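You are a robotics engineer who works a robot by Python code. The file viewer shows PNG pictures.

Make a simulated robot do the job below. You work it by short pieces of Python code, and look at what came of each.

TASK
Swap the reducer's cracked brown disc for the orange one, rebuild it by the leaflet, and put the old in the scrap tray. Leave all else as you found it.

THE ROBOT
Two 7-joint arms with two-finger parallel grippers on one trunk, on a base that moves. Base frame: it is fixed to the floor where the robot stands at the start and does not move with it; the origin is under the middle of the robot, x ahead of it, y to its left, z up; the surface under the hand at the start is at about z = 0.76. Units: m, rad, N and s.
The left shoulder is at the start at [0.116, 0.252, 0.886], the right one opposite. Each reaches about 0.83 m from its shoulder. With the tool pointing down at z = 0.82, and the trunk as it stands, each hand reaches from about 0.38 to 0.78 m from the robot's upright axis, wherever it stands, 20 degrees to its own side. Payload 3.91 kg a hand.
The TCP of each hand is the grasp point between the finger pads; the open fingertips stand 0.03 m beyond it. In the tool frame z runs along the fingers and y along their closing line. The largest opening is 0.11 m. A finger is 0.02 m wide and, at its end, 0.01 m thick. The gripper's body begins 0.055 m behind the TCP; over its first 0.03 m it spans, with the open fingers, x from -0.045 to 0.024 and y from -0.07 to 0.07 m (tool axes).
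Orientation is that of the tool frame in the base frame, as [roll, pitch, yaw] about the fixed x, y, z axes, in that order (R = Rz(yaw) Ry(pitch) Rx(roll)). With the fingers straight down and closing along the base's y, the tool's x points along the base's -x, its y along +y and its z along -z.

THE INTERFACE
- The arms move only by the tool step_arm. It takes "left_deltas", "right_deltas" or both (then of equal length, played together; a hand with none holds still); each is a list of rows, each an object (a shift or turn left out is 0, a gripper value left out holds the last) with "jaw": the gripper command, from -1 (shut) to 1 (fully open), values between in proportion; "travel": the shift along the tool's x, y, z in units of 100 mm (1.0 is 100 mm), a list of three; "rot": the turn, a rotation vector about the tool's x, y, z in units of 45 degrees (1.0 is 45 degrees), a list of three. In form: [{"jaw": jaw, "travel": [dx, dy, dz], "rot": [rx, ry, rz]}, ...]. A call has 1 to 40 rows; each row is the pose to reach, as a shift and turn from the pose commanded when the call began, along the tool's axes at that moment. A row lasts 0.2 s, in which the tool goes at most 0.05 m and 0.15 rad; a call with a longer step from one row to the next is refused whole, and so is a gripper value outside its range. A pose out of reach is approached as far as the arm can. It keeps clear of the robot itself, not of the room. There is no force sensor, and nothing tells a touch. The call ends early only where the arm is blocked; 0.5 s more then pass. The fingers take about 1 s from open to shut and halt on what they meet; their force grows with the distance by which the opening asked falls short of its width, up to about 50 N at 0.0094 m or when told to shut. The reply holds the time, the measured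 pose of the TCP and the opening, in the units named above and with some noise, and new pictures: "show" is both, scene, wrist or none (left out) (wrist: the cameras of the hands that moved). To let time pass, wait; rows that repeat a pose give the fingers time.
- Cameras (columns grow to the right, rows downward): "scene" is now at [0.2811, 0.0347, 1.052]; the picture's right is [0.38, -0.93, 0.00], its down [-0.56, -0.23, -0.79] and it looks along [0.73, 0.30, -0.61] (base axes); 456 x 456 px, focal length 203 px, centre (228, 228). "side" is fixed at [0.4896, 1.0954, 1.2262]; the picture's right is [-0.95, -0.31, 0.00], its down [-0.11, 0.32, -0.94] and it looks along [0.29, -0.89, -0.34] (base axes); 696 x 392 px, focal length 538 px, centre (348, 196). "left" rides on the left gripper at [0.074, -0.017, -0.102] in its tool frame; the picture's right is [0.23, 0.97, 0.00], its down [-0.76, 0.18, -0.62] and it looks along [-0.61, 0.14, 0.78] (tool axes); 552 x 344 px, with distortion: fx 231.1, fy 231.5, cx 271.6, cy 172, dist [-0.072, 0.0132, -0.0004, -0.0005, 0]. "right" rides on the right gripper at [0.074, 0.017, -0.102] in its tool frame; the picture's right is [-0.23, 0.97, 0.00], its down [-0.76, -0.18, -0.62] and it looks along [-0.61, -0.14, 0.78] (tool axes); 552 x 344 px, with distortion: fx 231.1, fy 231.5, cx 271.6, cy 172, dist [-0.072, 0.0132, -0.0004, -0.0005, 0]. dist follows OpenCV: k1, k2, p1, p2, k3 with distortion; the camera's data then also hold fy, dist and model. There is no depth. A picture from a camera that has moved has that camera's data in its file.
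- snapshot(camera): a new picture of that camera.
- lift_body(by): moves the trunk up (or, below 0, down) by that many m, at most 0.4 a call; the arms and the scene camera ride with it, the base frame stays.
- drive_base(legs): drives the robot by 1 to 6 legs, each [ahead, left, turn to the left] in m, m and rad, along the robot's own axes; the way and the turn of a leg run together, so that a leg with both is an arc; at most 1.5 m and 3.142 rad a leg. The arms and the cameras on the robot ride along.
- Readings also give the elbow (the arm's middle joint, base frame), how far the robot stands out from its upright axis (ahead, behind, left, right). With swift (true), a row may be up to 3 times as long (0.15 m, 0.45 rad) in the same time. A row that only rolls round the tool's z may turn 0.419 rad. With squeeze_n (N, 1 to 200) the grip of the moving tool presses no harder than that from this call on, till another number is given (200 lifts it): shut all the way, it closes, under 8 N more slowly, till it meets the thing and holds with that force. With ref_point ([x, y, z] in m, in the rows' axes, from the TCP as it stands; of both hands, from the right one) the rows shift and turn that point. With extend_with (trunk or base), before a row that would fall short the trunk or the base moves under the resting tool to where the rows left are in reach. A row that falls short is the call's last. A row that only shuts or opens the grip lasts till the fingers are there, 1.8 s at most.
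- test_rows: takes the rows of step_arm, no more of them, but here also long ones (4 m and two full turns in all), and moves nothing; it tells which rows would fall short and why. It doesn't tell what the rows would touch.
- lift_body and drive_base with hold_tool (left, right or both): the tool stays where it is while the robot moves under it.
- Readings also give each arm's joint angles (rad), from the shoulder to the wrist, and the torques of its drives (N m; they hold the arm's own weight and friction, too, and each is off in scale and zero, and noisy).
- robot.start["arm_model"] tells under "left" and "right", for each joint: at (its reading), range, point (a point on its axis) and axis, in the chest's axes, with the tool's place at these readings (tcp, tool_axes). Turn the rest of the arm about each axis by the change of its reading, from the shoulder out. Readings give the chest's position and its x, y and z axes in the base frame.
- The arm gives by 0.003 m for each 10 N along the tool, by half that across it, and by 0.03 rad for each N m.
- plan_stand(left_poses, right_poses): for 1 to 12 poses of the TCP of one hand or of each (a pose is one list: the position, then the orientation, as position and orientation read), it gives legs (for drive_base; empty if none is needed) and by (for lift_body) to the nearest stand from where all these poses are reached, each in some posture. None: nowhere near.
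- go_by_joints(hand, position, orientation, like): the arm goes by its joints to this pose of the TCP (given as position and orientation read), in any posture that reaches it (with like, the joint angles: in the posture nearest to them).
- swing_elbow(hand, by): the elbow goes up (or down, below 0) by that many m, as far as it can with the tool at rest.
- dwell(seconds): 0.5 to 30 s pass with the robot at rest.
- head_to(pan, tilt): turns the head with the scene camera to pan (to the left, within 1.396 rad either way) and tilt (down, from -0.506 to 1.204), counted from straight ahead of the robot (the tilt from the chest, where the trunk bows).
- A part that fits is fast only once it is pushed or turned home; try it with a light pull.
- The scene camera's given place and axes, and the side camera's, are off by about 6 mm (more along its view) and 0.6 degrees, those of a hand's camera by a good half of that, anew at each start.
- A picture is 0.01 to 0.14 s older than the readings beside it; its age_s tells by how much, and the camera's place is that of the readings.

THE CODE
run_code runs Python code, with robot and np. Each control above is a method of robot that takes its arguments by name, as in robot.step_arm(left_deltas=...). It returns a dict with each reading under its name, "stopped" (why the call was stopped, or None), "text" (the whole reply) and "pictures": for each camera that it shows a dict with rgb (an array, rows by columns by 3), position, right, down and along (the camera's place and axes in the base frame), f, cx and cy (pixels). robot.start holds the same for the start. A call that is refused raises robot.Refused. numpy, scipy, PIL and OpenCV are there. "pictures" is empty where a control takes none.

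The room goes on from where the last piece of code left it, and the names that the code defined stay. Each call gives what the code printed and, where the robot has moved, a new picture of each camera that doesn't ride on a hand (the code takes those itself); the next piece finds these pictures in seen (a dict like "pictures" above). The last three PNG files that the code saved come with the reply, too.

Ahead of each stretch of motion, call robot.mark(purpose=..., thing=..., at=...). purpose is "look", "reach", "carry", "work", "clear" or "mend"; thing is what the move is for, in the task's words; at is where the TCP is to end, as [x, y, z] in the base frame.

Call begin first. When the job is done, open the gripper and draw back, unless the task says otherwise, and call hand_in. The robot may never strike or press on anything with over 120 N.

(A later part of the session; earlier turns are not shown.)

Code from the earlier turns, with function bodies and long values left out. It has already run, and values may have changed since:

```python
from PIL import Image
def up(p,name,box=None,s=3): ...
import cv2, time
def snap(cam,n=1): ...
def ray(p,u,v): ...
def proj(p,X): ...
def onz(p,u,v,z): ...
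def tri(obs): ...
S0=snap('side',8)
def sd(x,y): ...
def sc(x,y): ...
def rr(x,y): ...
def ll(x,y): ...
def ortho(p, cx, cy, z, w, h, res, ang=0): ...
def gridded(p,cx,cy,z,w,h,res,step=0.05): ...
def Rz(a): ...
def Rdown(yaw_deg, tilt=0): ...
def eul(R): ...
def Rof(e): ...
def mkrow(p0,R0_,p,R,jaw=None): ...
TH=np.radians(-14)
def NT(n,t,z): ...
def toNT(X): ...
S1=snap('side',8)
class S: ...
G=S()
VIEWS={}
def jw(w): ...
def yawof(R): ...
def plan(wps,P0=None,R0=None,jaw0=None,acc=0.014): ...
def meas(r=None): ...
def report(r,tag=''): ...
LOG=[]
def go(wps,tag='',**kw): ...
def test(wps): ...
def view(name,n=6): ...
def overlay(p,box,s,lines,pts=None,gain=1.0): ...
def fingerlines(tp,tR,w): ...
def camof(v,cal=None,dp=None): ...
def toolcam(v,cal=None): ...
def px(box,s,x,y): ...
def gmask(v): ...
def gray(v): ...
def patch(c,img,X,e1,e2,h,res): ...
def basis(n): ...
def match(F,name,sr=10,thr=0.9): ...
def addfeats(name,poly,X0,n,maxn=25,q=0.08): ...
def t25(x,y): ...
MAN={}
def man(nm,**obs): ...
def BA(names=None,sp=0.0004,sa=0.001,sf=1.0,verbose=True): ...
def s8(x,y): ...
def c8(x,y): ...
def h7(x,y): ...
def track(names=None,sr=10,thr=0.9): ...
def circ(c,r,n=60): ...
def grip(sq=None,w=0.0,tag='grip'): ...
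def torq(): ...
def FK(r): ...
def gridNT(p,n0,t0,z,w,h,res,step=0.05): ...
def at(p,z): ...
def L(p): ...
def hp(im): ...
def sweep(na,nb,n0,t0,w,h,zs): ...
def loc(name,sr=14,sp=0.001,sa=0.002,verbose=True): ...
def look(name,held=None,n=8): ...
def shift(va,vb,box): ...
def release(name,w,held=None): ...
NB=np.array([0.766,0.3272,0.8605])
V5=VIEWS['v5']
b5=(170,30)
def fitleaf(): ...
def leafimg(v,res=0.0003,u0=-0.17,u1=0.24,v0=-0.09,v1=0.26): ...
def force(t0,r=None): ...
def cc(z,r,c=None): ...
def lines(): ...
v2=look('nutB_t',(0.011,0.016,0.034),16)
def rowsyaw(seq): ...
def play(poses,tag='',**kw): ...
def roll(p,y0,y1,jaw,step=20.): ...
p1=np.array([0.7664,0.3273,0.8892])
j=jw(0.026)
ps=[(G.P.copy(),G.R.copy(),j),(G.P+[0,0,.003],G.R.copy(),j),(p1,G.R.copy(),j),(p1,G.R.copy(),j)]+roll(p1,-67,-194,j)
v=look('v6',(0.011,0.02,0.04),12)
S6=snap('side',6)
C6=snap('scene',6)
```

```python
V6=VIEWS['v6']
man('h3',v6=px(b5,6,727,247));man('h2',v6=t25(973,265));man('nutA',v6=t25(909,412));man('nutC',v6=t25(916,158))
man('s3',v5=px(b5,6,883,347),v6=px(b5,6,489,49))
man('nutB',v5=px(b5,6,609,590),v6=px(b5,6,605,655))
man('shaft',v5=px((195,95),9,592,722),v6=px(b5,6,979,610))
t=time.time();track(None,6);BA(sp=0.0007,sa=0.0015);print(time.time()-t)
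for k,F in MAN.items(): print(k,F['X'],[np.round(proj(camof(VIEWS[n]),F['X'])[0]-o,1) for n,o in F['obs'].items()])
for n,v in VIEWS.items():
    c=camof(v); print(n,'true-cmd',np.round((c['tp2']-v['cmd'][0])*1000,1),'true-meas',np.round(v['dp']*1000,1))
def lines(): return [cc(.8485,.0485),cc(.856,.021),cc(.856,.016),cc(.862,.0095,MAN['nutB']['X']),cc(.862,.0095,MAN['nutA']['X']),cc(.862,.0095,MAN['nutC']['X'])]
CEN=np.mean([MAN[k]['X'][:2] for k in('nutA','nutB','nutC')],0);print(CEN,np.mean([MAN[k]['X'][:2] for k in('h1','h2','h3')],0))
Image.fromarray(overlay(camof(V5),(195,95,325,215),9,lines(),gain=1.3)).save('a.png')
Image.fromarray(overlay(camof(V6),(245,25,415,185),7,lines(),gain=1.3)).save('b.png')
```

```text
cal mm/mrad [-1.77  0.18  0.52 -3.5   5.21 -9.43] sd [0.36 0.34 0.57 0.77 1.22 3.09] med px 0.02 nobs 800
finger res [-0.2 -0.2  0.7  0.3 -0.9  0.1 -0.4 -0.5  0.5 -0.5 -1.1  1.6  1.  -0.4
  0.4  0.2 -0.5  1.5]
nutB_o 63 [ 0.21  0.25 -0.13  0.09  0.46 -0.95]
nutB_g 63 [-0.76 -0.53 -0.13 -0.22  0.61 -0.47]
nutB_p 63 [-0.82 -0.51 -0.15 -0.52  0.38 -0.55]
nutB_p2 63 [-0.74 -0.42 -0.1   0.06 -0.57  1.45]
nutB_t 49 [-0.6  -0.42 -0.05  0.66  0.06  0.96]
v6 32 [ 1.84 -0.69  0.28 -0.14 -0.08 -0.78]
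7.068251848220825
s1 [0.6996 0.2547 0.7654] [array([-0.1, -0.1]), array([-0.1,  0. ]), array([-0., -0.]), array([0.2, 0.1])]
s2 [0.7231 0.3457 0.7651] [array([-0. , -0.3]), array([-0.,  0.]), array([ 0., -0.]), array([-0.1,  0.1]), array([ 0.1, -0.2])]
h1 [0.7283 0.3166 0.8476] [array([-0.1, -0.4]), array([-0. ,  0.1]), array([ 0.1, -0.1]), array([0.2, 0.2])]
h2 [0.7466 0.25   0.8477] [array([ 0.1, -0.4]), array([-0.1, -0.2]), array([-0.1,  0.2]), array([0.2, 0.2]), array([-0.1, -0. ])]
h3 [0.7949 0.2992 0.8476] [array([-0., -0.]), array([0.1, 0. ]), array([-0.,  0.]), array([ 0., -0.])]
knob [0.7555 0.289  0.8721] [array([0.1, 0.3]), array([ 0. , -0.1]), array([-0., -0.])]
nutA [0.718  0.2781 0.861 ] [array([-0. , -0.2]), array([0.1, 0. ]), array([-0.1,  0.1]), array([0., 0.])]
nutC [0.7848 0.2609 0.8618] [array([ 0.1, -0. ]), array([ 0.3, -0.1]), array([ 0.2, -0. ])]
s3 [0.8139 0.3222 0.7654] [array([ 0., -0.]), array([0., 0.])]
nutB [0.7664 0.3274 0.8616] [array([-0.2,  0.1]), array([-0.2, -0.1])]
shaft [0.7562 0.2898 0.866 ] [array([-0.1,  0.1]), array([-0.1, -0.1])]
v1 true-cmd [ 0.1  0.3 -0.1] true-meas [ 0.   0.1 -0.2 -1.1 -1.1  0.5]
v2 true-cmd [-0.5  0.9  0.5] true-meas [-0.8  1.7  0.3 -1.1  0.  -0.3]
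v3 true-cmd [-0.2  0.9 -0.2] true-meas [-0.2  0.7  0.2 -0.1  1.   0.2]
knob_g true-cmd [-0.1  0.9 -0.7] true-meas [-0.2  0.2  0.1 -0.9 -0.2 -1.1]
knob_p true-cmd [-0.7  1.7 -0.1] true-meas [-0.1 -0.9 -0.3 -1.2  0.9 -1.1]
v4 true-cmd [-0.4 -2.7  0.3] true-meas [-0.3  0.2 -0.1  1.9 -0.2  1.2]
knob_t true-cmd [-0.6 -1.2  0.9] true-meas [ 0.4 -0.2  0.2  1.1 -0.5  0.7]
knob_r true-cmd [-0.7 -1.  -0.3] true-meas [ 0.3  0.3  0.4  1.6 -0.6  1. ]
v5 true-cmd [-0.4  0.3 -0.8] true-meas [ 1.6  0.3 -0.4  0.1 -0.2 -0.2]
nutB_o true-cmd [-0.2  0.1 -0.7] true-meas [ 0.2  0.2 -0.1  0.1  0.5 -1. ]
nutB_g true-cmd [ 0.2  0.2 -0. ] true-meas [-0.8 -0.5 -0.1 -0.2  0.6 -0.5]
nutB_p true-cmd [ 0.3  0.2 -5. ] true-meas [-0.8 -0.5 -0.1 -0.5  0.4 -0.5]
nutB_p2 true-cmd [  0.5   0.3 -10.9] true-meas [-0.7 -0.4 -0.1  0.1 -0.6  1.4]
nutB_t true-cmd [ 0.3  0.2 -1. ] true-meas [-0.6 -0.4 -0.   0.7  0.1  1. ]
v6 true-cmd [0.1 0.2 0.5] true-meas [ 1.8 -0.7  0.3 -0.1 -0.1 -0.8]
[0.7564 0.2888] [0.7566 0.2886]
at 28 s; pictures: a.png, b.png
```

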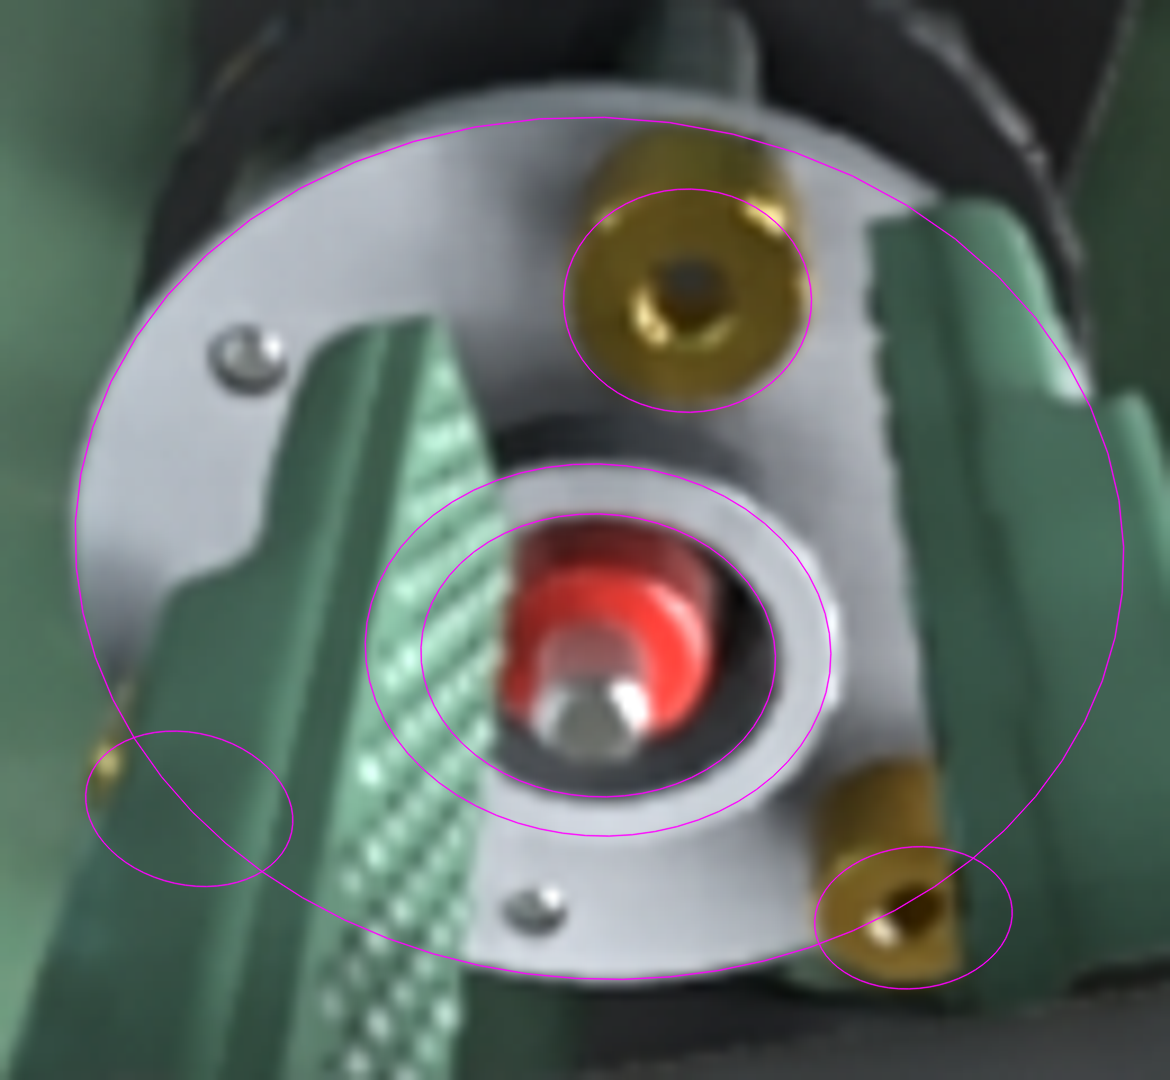

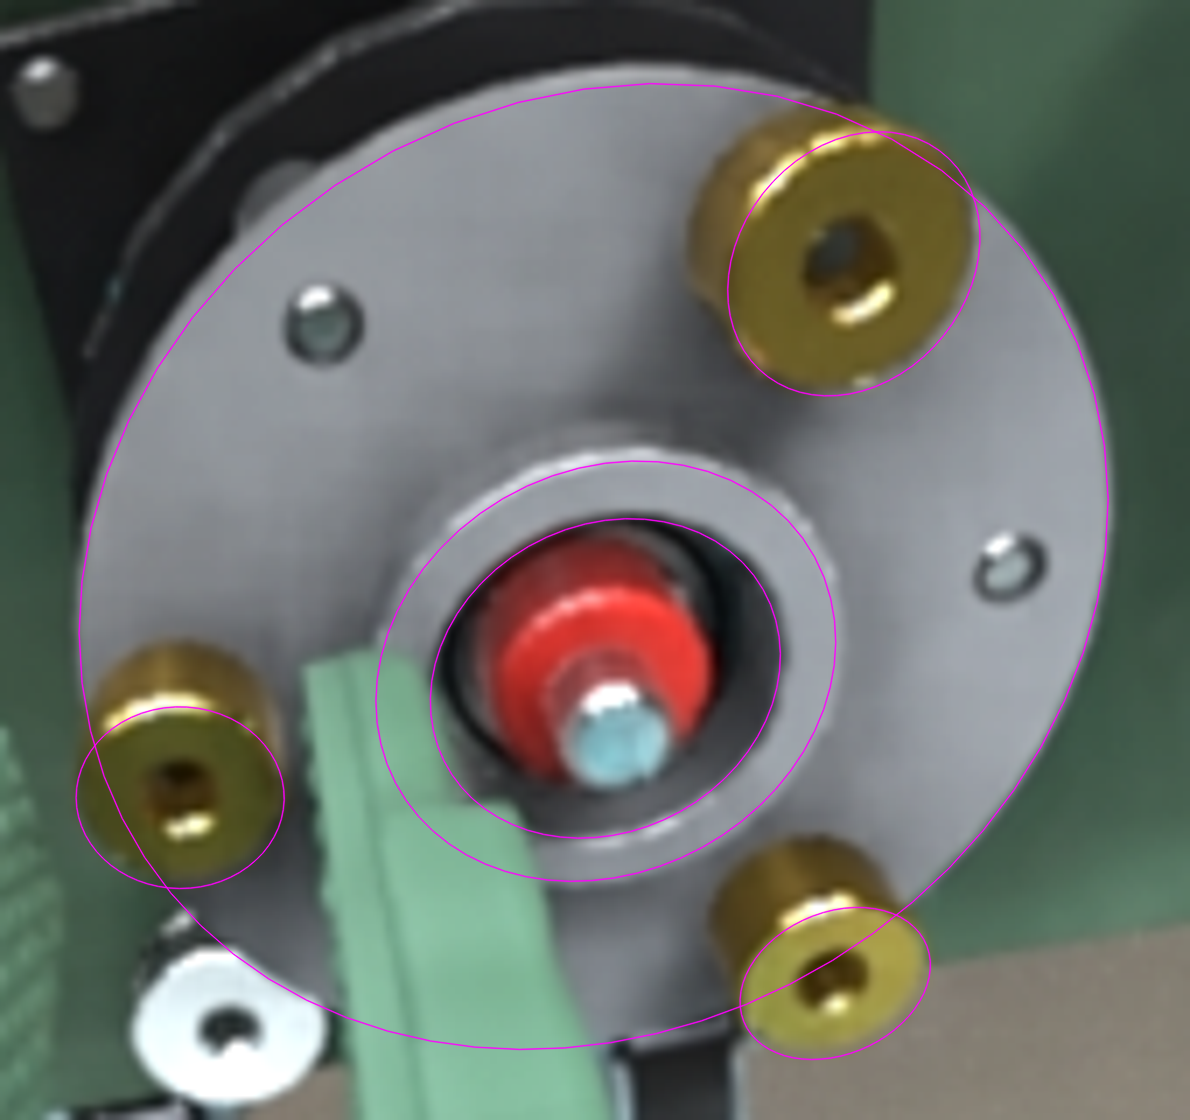

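```python
HN=(0.011,0.016,0.04)
robot.mark(purpose='work',thing='brass nut',at=[0.7664,0.3273,0.8885])
go([dict(p=[0.7664,0.3273,0.8866],v=0.003)],'down');t0=torq()
grip(35); va=look('nutB_g2',HN); print(force(t0))
p=G.P+[0,0,0.0012]
play([(p,G.R.copy(),-1)]+roll(p,-194,-75,-1,18),'turn'); vb=look('nutB_u1',HN); print(force(t0),torq())
Image.fromarray(np.hstack([overlay(x,(240,100,305,180),10,[],gain=1.5) for x in(va,vb)])).save('a.png')
```

```text
down t=28.6 p [0.7667 0.327  0.8869] yaw 166.02 err mm [ 0.3 -0.3  0.3] tool [0.4 0.2] mrad [ 0.6 -0.1  0.3] open 25.4 
grip t=29.5 p [0.7666 0.3268 0.8869] yaw 165.91 err mm [ 0.2 -0.5  0.3] tool [0.3 0.4] mrad [-4.7  0.1 -1.7] open 17.2 
nutB_g2 loc [0.7665 0.3271 0.8868] yaw 165.93 true-cmd [ 0.1 -0.2  0.2] rot [-4.5 -0.2 -1.2] FK-true [-0.4 -0.1  0.3] n 24 med 0.12
[ 2.3  2.8 -1. ]
turn t=31.7 p [0.7666 0.3269 0.8873] yaw -74.92 err mm [ 0.2 -0.4 -0.5] tool [-0.4  0.1] mrad [-4.3  0.5  1.4] open 17.2 
nutB_u1 loc [0.7665 0.3277 0.8872] yaw -74.91 true-cmd [ 0.1  0.4 -0.6] rot [-4.3 -0.   1.6] FK-true [ 0.1 -0.5  0.3] n 56 med 0.03
[-1.2  2.9  2.8] [20.57 -1.21  8.48  0.12  0.41  0.22  0.06]
at 32 s; pictures: scene, side, a.png
```

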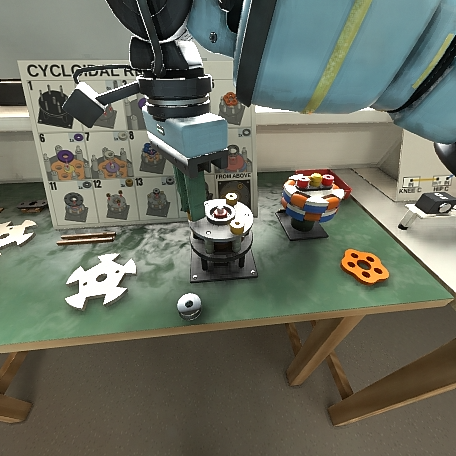

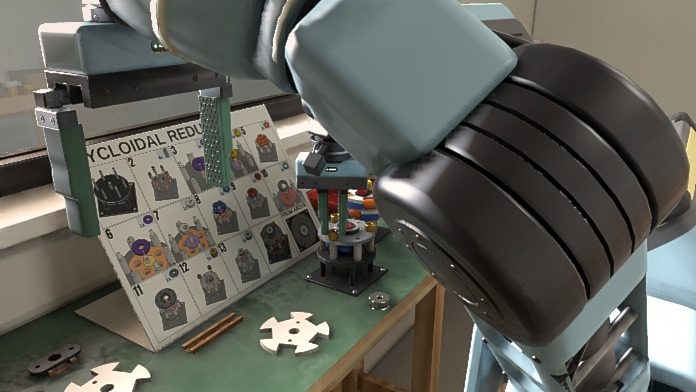

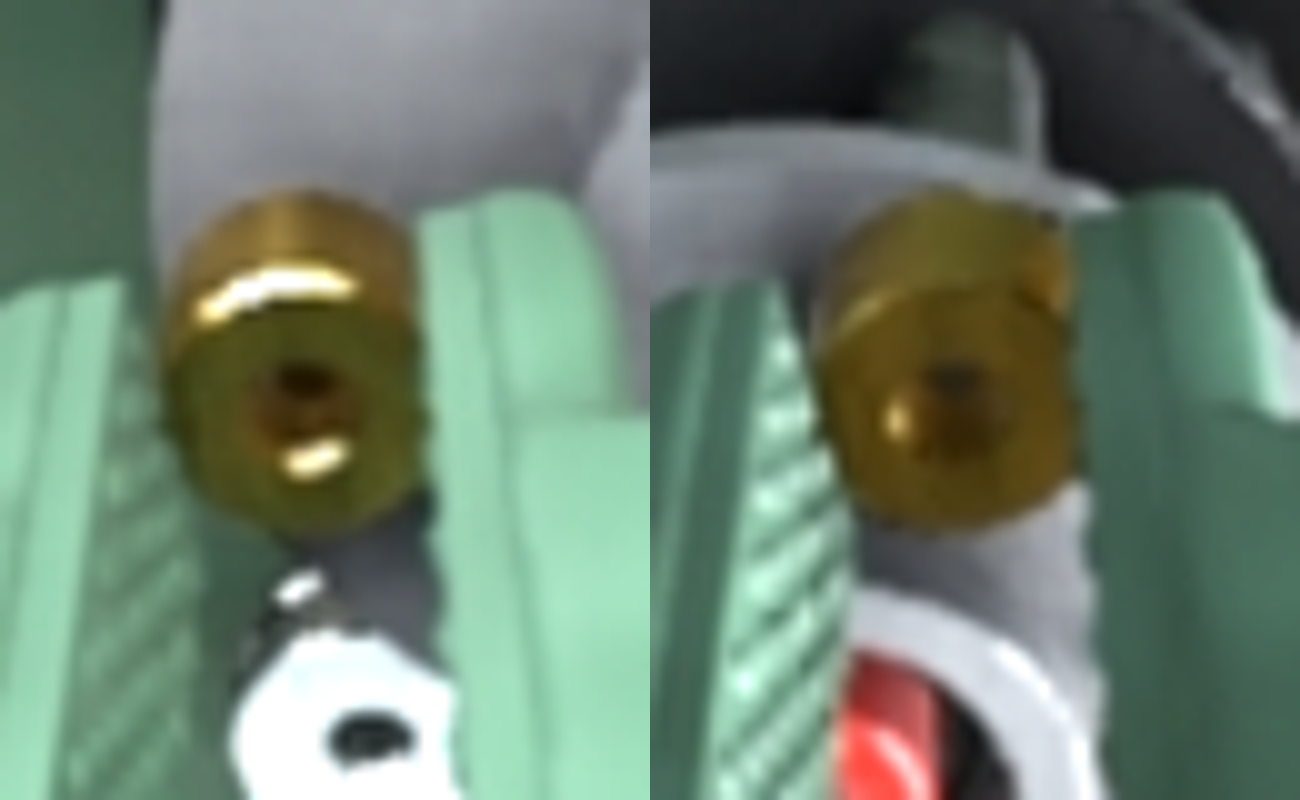

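```python
p=G.P+[0,0,0.0017]
play([(p,G.R.copy(),-1)]+roll(p,-75,45,-1,20),'turn'); vb=look('nutB_u2',HN); print(force(t0),torq(),G.last['right_joint angles'])
Image.fromarray(np.hstack([overlay(x,(240,100,305,180),10,[],gain=1.5) for x in(va,vb)])).save('a.png')
up(vb,'b.png',None,2.5)
```

```text
turn t=33.7 p [0.7656 0.328  0.8864] yaw 45.13 err mm [-0.8  0.7 -3.1] tool [0.1 1.1] mrad [-1.1  0.3  2.2] open 17.0 
nutB_u2 loc [0.7659 0.3273 0.8875] yaw 45.08 true-cmd [-0.5  0.  -2. ] rot [-0.9  0.1  1.4] FK-true [ 0.5 -0.4  0.3] n 36 med 0.15
[0.7 0.4 9.2] [23.23  1.04  9.88 -0.4  -0.11  0.44  0.01] [2.574, 0.11, -1.349, 1.36, -1.349, 1.869, -2.878]
at 34 s; pictures: scene, side, a.png, b.png
```

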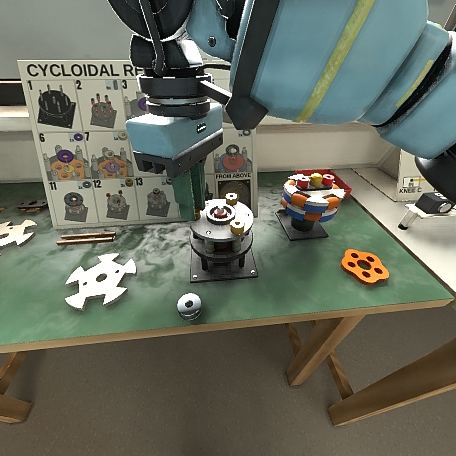

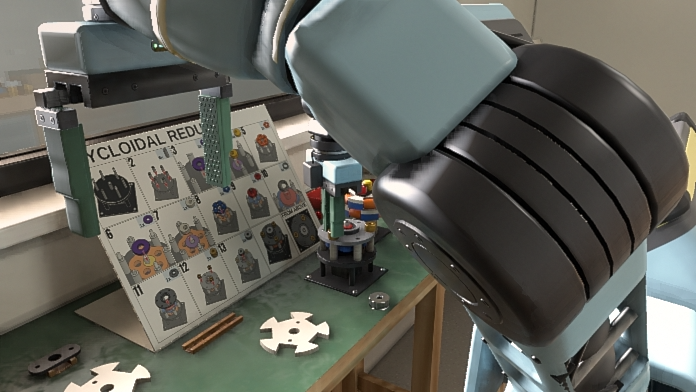

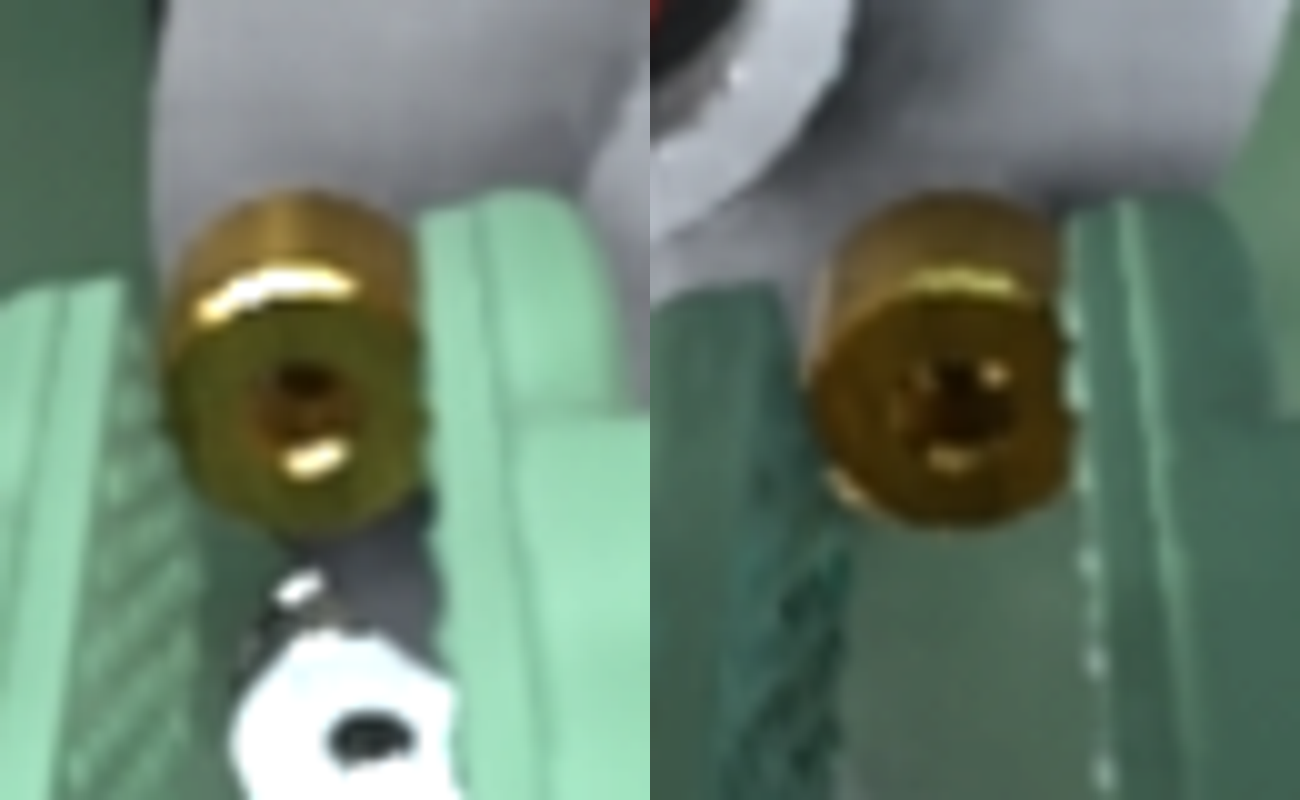

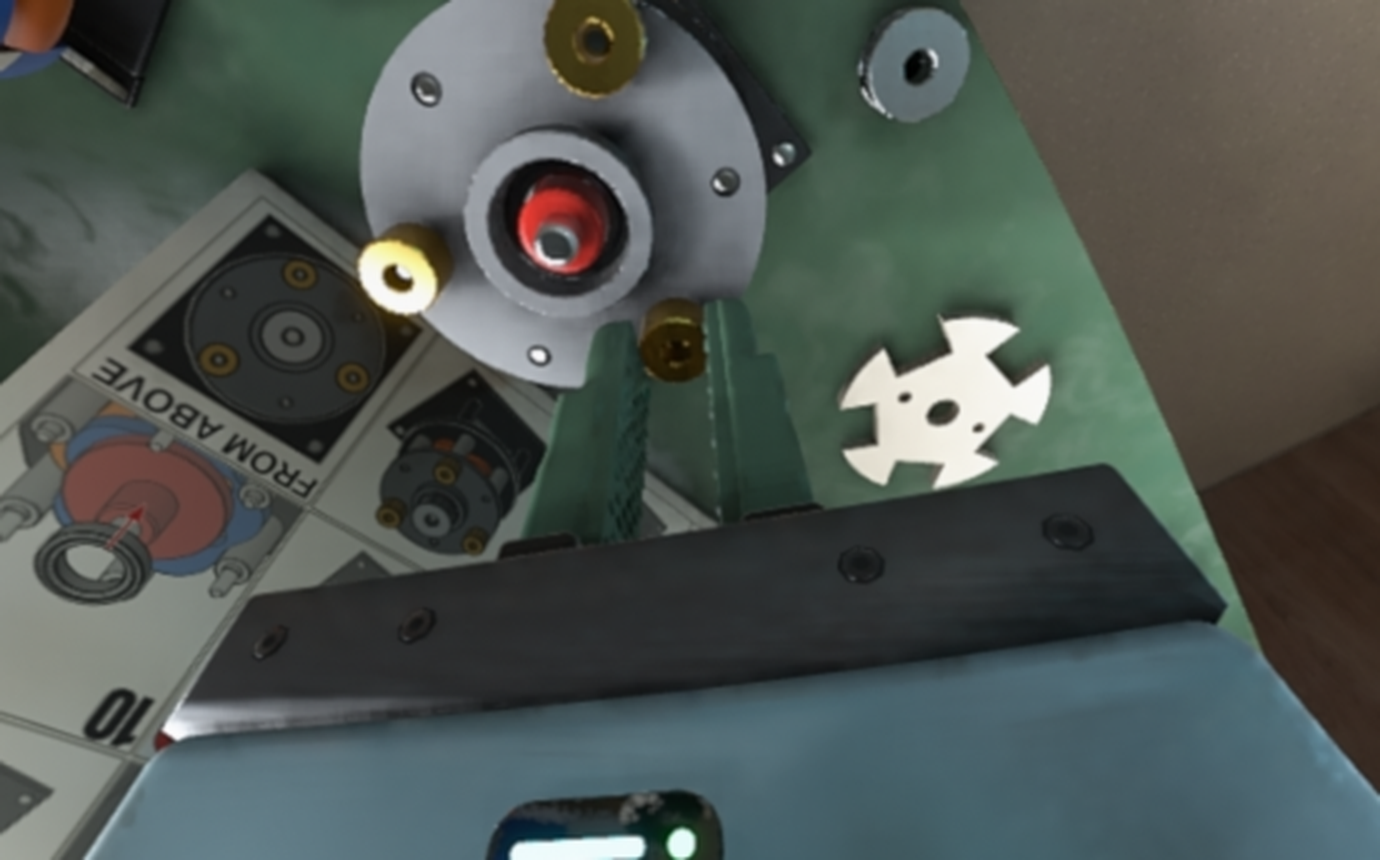

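```python
def windback(c,z,y0,y1,w=0.026):
    p=at(c,z);j=jw(w)
    play([(p,Rdown(y0),G.jaw),(p,Rdown(y0),j)],'open')
    play(roll(p,y0,y1,j,23),'wind back')
def windback(c,z,y0,y1,w=0.026):
    p=at(c,z);j=jw(w)
    play([(p,Rdown(y0),j)]*3+roll(p,y0,y1,j,23),'wind back')
def stroke(c,z,y0,y1,bias,step=23):
    p=at(c,z+bias)
    play([(p,Rdown(y0),-1)]+roll(p,y0,y1,-1,step),'turn')
cB=np.array([0.7664,0.3273])
robot.mark(purpose='work',thing='brass nut',at=L(at(cB,0.889)))
windback(cB,0.8868,45,-280);print(G.last['right_joint angles'])
grip(35); va=look('nutB_g3',HN);t0=torq()
stroke(cB,0.8868,-280,-120,0.0028); vb=look('nutB_u3',HN); print(force(t0),torq())
play(roll(G.P,-120,45,-1,23),'turn'); vc=look('nutB_u4',HN); print(force(t0),torq())
Image.fromarray(np.hstack([overlay(x,(240,100,305,180),7,[],gain=1.5) for x in(va,vb,vc)])).save('a.png')
```

```text
wind back t=37.9 p [0.7655 0.3283 0.8864] yaw 80.08 err mm [-0.9  1.  -0.4] tool [-0.8  1.1] mrad [-4.2 -0.9  1.3] open 26.2 
[2.808, 0.12, -1.696, 1.365, -1.068, 1.623, 2.709]
grip t=39.1 p [0.7662 0.3272 0.8868] yaw 79.96 err mm [-0.2 -0.1  0. ] tool [0.1 0.2] mrad [-4.6 -2.8 -0.7] open 16.7 
nutB_g3 loc [0.7658 0.3274 0.8871] yaw 79.95 true-cmd [-0.6  0.1  0.3] rot [ 0.7 -2.6 -0.9] FK-true [-0.1  0.6 -1.3] n 55 med 0.15
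turn t=41.3 p [0.7661 0.3272 0.8861] yaw -119.90 err mm [-0.3 -0.1 -3.5] tool [-0.2 -0.2] mrad [-4.4 -1.6  1.8] open 16.7 
nutB_u3 loc [0.7659 0.3267 0.8872] yaw -119.94 true-cmd [-0.5 -0.6 -2.4] rot [-5.4 -1.4  1. ] FK-true [-0.5 -1.5 -1. ] n 18 med 0.13
[2.6 2.7 7.9] [23.32  1.31 10.14 -0.43 -0.14 -0.22  0.05]
turn t=43.4 p [0.7673 0.3271 0.8859] yaw 45.07 err mm [ 0.9 -0.2 -3.7] tool [-0.5 -0.8] mrad [ 0.3 -5.4  1.2] open 16.7 
nutB_u4 loc [0.7666 0.3278 0.8878] yaw 44.92 true-cmd [ 0.2  0.5 -1.8] rot [ 2.2 -5.  -1.4] FK-true [-0.2  0.1 -0. ] n 36 med 0.14
[-3.   1.6  5.1] [22.65 -0.76  8.77  0.32  0.5   0.53  0.05]
at 43 s; pictures: scene, side, a.png
```

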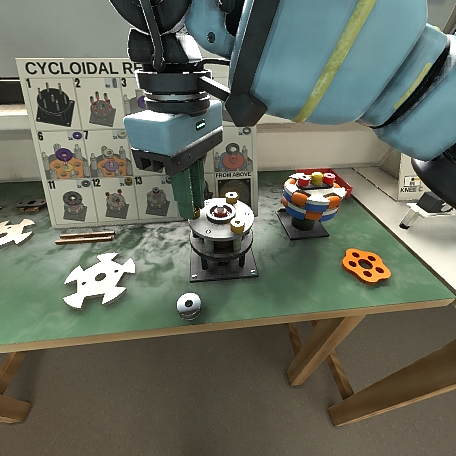

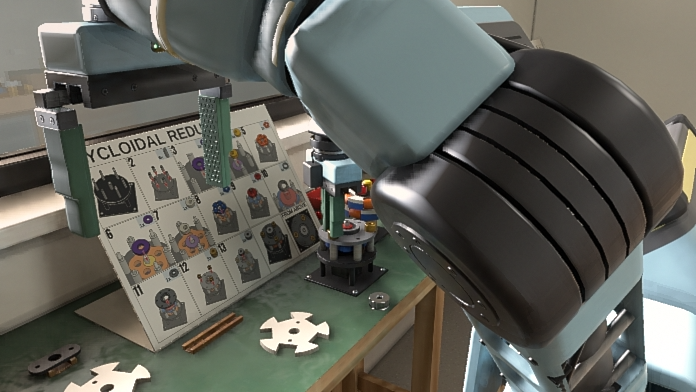

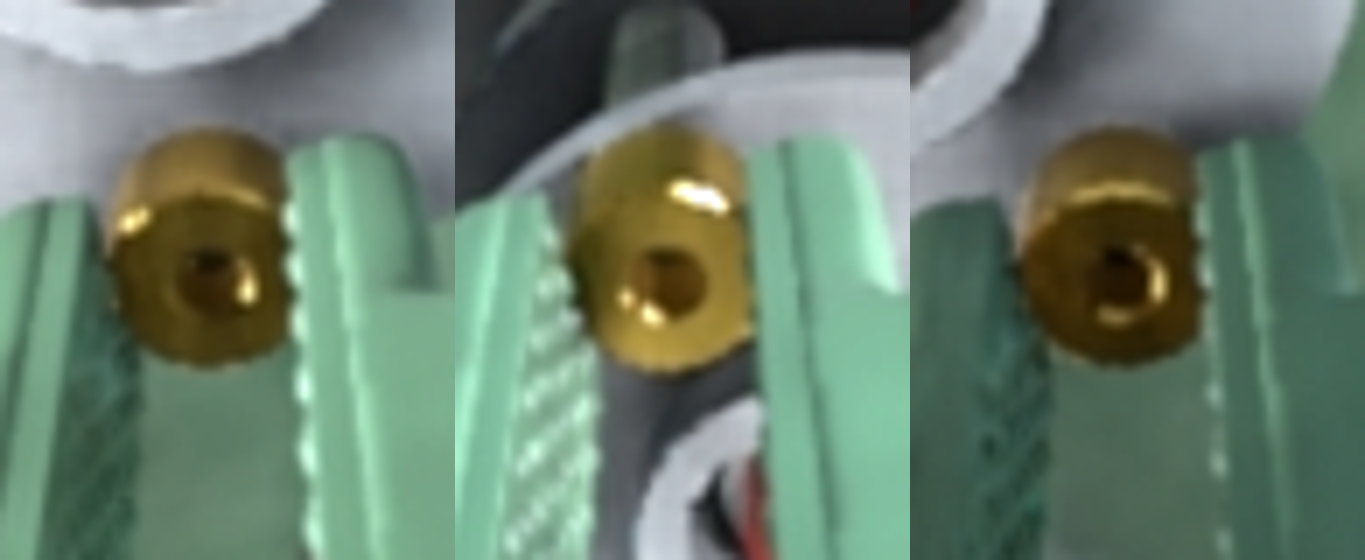

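```python
S7=snap('side',16)
Image.fromarray(np.hstack([overlay(x,(322,222,346,250),20,[],gain=1.3) for x in(S0,S1,S7)])).save('a.png')
for x in(S0,S1,S6,S7):
    a=x['rgb'].astype(float); print(np.round((a[228:244,332:336,0]-a[228:244,332:336,2]).mean(1)))
for n in('nutB_g2','nutB_u1','nutB_u2','nutB_g3','nutB_u3','nutB_u4'):
    a=VIEWS[n]['rgb'].astype(float); y=(a[...,0]-a[...,2])/(a.sum(-1)+10)
    pr=y[112:160,268:274].mean(1); th=0.5*(np.median(pr[10:16])+np.median(pr[:3])); th2=0.5*(np.median(pr[35:39])+np.median(pr[-4:]))
    i=np.argmax(pr>th); k=len(pr)-1-np.argmax(pr[::-1]>th2)
    top=112+i-(pr[i]-th)/(pr[i]-pr[i-1]); bot=112+k+(pr[k]-th2)/(pr[k]-pr[k+1])
    c=camof(VIEWS[n]); print(n,round(top,2),round(bot,2),np.round(proj(c,[at(cB,0.8615)])[0],2), 'd',round((top+bot)/2-proj(c,[at(cB,0.8615)])[0][1],2))
print(proj(c,[at(cB,0.8625)])-proj(c,[at(cB,0.8615)]))
```

```text
[21. 40. 56. 61. 67. 72. 74. 74. 74. 72. 67. 54. 32. 13.  5.  4.]
[18. 35. 49. 54. 61. 66. 69. 70. 70. 68. 63. 50. 30. 12.  4.  4.]
[ 2. 10. 16. 18. 19. 22. 24. 28. 34. 44. 48. 40. 24. 10.  5.  5.]
[-8. -8. -8. -8. -8. -8. -8. -8. -5.  4. 14. 15.  8.  3.  1.  2.]
nutB_g2 119.19 152.55 [269.5  141.15] d -5.28
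nutB_u1 119.22 152.08 [269.71 140.84] d -5.19
nutB_u2 119.29 151.81 [269.5  140.81] d -5.27
nutB_g3 118.4 151.44 [269.1  140.71] d -5.79
nutB_u3 118.0 153.27 [269.7  139.27] d -3.64
nutB_u4 118.31 151.11 [269.43 139.28] d -4.58
[[-0.0117  0.8121]]
at 43 s; pictures: a.png
```

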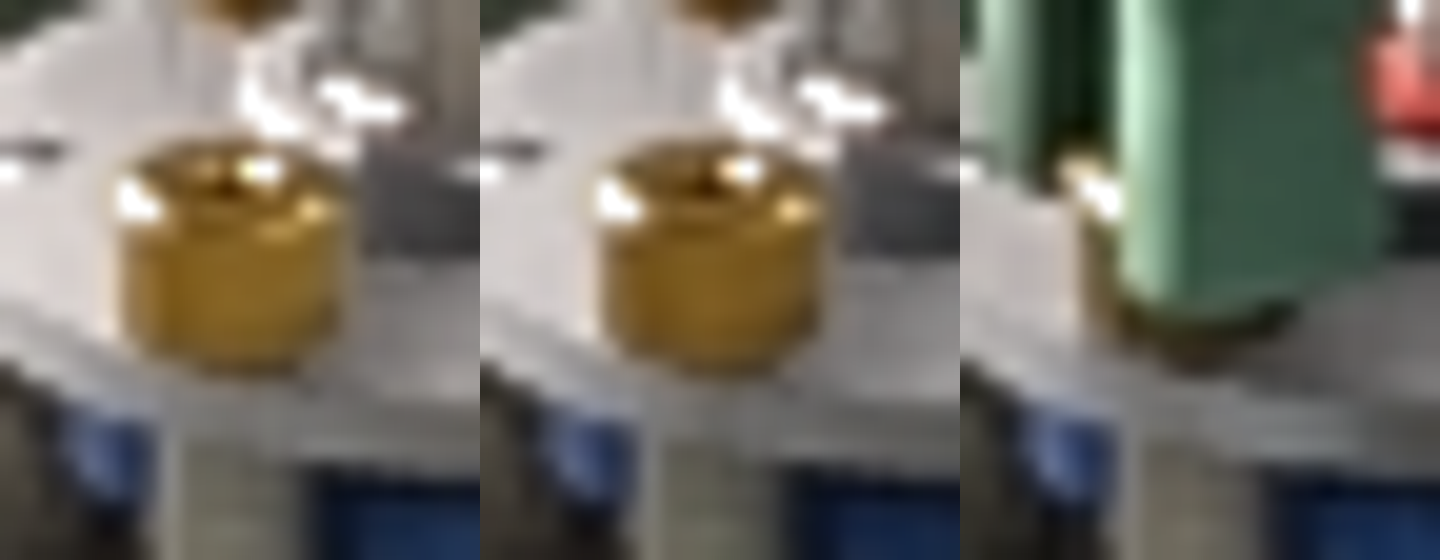

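```python
windback(cB,0.8872,45,-80)
S8=snap('side',16); v=look('nutB_o2',HN,12)
Image.fromarray(np.hstack([overlay(x,(322,222,346,250),20,[],gain=1.3) for x in(S0,S1,S8)])).save('a.png')
for x in(S0,S1,S8):
    a=x['rgb'].astype(float); print(np.round((a[226:244,332:336,0]-a[226:244,332:336,2]).mean(1)))
def ort(n,c,z,w,res,gain=1.0,ang=None):
    return np.clip(ortho(camof(VIEWS[n]),c[0],c[1],z,w,w,res,TH if ang is None else ang)*gain,0,255).astype(np.uint8)
ims=[ort(n,cB,0.8615,0.036,0.00008,1.7,np.radians(-80)) for n in('nutB_o','v5','nutB_o2')]
for im in ims: cv2.circle(im,(225,225),119,(255,0,255),1)
Image.fromarray(np.hstack(ims)).save('b.png')
```

```text
wind back t=45.8 p [0.7657 0.3282 0.8858] yaw -80.13 err mm [-0.7  0.9 -1.4] tool [ 1.  -0.5] mrad [-3.6  3.  -2.3] open 25.5 
nutB_o2 loc [0.7661 0.3288 0.8867] yaw -80.06 true-cmd [-0.3  1.5 -0.5] rot [-4.   3.3 -1. ] FK-true [-0.6 -0.1 -0.3] n 63 med 0.03
[ 8. 10. 21. 40. 56. 61. 67. 72. 74. 74. 74. 72. 67. 54. 32. 13.  5.  4.]
[ 7.  9. 18. 35. 49. 54. 61. 66. 69. 70. 70. 68. 63. 50. 30. 12.  4.  4.]
[ 6. 10. 22. 36. 42. 49. 53. 58. 62. 63. 63. 60. 48. 29. 12.  4.  3.  4.]
at 46 s; pictures: scene, side, a.png, b.png
```

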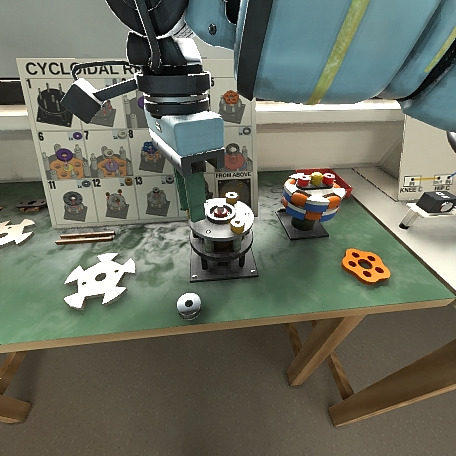

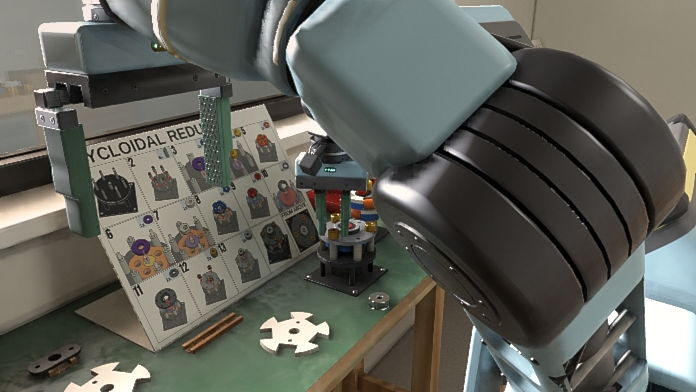

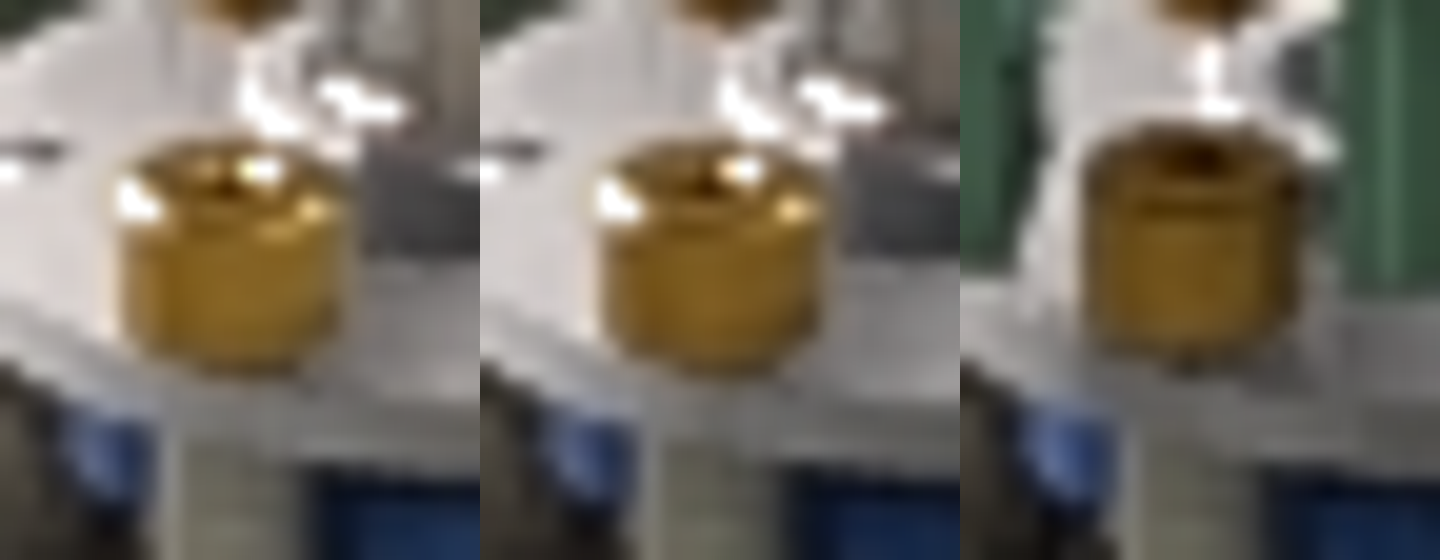

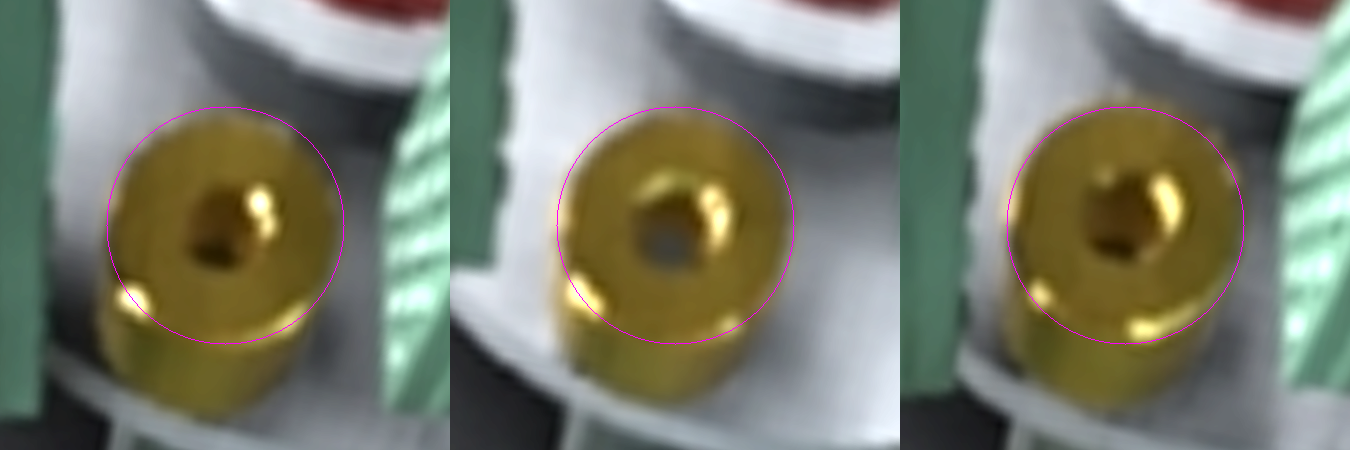

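```python
def zerr(name):
    v=look(name,HN,4); return (camof(v)['tp2'][2]-G.P[2])*1000
play(roll(at(cB,0.8872),-80,-285,G.jaw,23),'wind back')
turns={'B':13+239+325}
free=False
for k in range(2):
    grip(35); z0=camof(look('tmp',HN,4))['tp2'][2];t0=torq()
    stroke(cB,0.8872,-285,-120,0.0035); e=zerr('tmp'); print('half',e,force(t0)); turns['B']+=165
    if e>-1.0: free=True;break
    play(roll(G.P,-120,45,-1,23),'turn'); e=zerr('tmp'); print('full',e,force(t0)); turns['B']+=165
    if e>-1.0: free=True;break
    if k==0: windback(cB,0.8872,45,-285)
print(turns,free)
up(VIEWS['tmp'],'a.png',(200,70,350,200),6)
```

```text
wind back t=48.2 p [0.7656 0.3279 0.886 ] yaw 74.98 err mm [-0.8  0.6 -1.2] tool [-0.4  0.9] mrad [ 1.8 -1.1 -0.4] open 25.5 
grip t=49.4 p [0.7667 0.3297 0.8876] yaw 74.98 err mm [0.3 2.4 0.4] tool [-2.4  0.3] mrad [ 3.2 -3.5 -0.4] open 17.9 
tmp loc [0.7658 0.3271 0.8874] yaw 74.88 true-cmd [-0.6 -0.2  0.2] rot [ 7.5 -3.7 -2.2] FK-true [ 0.9  0.9 -0.7] n 57 med 0.16
turn t=51.8 p [0.7661 0.3268 0.888 ] yaw -120.01 err mm [-0.3 -0.5 -2.7] tool [-0.6 -0. ] mrad [-2.9  1.  -0.2] open 17.8 
tmp loc [0.7664 0.3268 0.8878] yaw -119.92 true-cmd [ 0.  -0.5 -2.9] rot [-3.7  1.7  1.5] FK-true [-0.9  0.4  0.8] n 18 med 0.10
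half -2.925883922624384 [ 1.8  2.8 11. ]
turn t=54.0 p [0.7666 0.3277 0.889 ] yaw 45.24 err mm [ 0.2  0.4 -1.7] tool [-0.4  0.1] mrad [0.4 3.2 4.2] open 16.8 
tmp loc [0.766  0.3269 0.8888] yaw 45.06 true-cmd [-0.4 -0.4 -1.9] rot [-0.5  3.7  1.1] FK-true [-0.3  0.6 -0.2] n 37 med 0.15
full -1.9057102895081446 [2.4 1.  4. ]
wind back t=58.2 p [0.7667 0.3277 0.8859] yaw 74.58 err mm [ 0.3  0.4 -1.3] tool [-0.5 -0.2] mrad [-0.5  1.8 -7.4] open 25.9 
grip t=59.2 p [0.767  0.3277 0.8859] yaw 74.98 err mm [ 0.6  0.4 -1.3] tool [-0.5 -0.5] mrad [-0.4 -1.5 -0.4] open 17.8 
tmp loc [0.7657 0.3265 0.8868] yaw 74.99 true-cmd [-0.7 -0.8 -0.4] rot [ 3.6 -1.7 -0.2] FK-true [-0.2  0.1 -0.2] n 55 med 0.17
turn t=61.6 p [0.7661 0.3274 0.887 ] yaw -120.24 err mm [-0.3  0.1 -3.7] tool [-0.1 -0.3] mrad [-4.1  2.9 -4.2] open 17.8 
tmp loc [0.7668 0.3271 0.887 ] yaw -120.11 true-cmd [ 0.4 -0.2 -3.7] rot [-5.4  3.3 -2. ] FK-true [-1.3 -0.3 -1.1] n 18 med 0.10
half -3.7462804597355737 [1.9 2.1 7.4]
turn t=64.0 p [0.767  0.3276 0.8883] yaw 44.90 err mm [ 0.6  0.3 -2.4] tool [-0.6 -0.2] mrad [ 1.1  1.1 -1.8] open 16.8 
tmp loc [0.7664 0.3275 0.8886] yaw 44.89 true-cmd [ 0.   0.2 -2.1] rot [ 0.4  0.9 -2. ] FK-true [-0.8 -0.1 -1.5] n 35 med 0.13
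full -2.091718744082427 [-0.4  0.2  6.2]
{'B': 1237} False
at 64 s; pictures: scene, side, a.png
```

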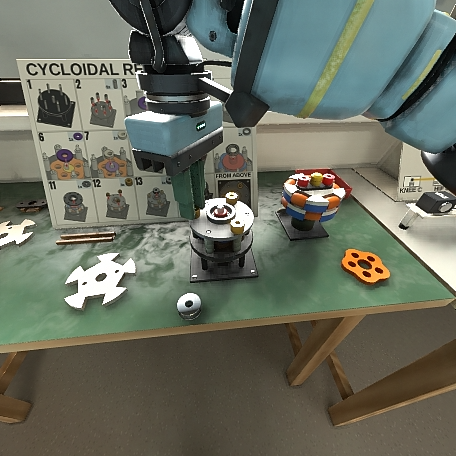

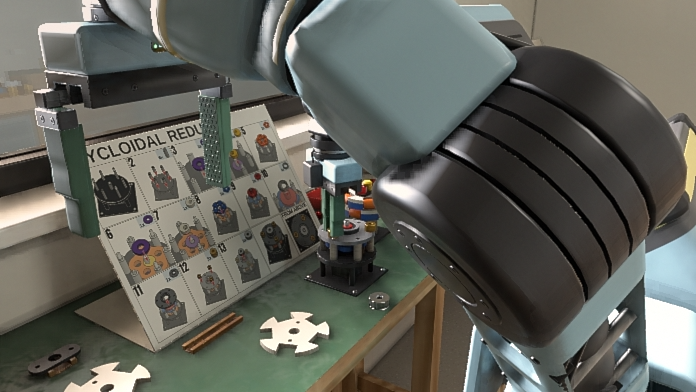

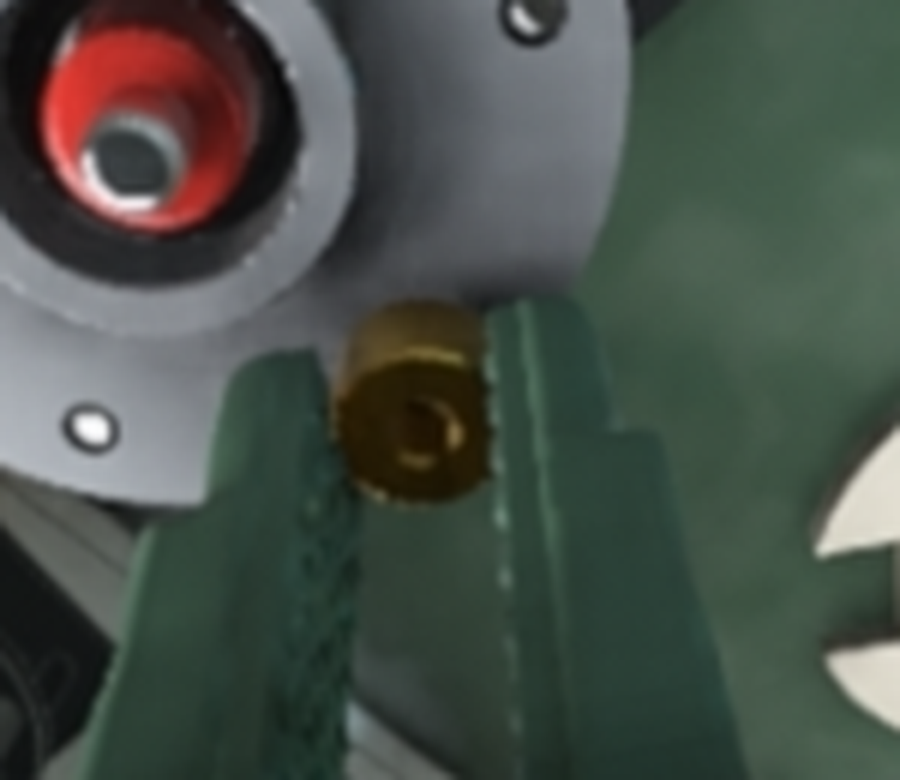

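```python
go([dict(p=G.P+[0,0,0.003],v=0.003)],'pull'); e=zerr('tmp'); print(e,force(t0))
S9=snap('side',16)
Image.fromarray(np.hstack([overlay(x,(322,218,346,250),20,[],gain=1.3) for x in(S0,S8,S9)])).save('a.png')
```

```text
pull t=64.6 p [0.7671 0.3276 0.8883] yaw 44.90 err mm [ 0.7  0.3 -5.4] tool [-0.7 -0.3] mrad [ 1.8  3.2 -1.8] open 16.8 
tmp loc [0.7666 0.3274 0.8886] yaw 44.93 true-cmd [ 0.2  0.1 -5.1] rot [ 0.6  2.8 -1.2] FK-true [-0.5 -0.4 -1. ] n 36 med 0.13
-5.142376911637436 [ 0.8 -0.2 14.9]
at 65 s; pictures: scene, side, a.png
```

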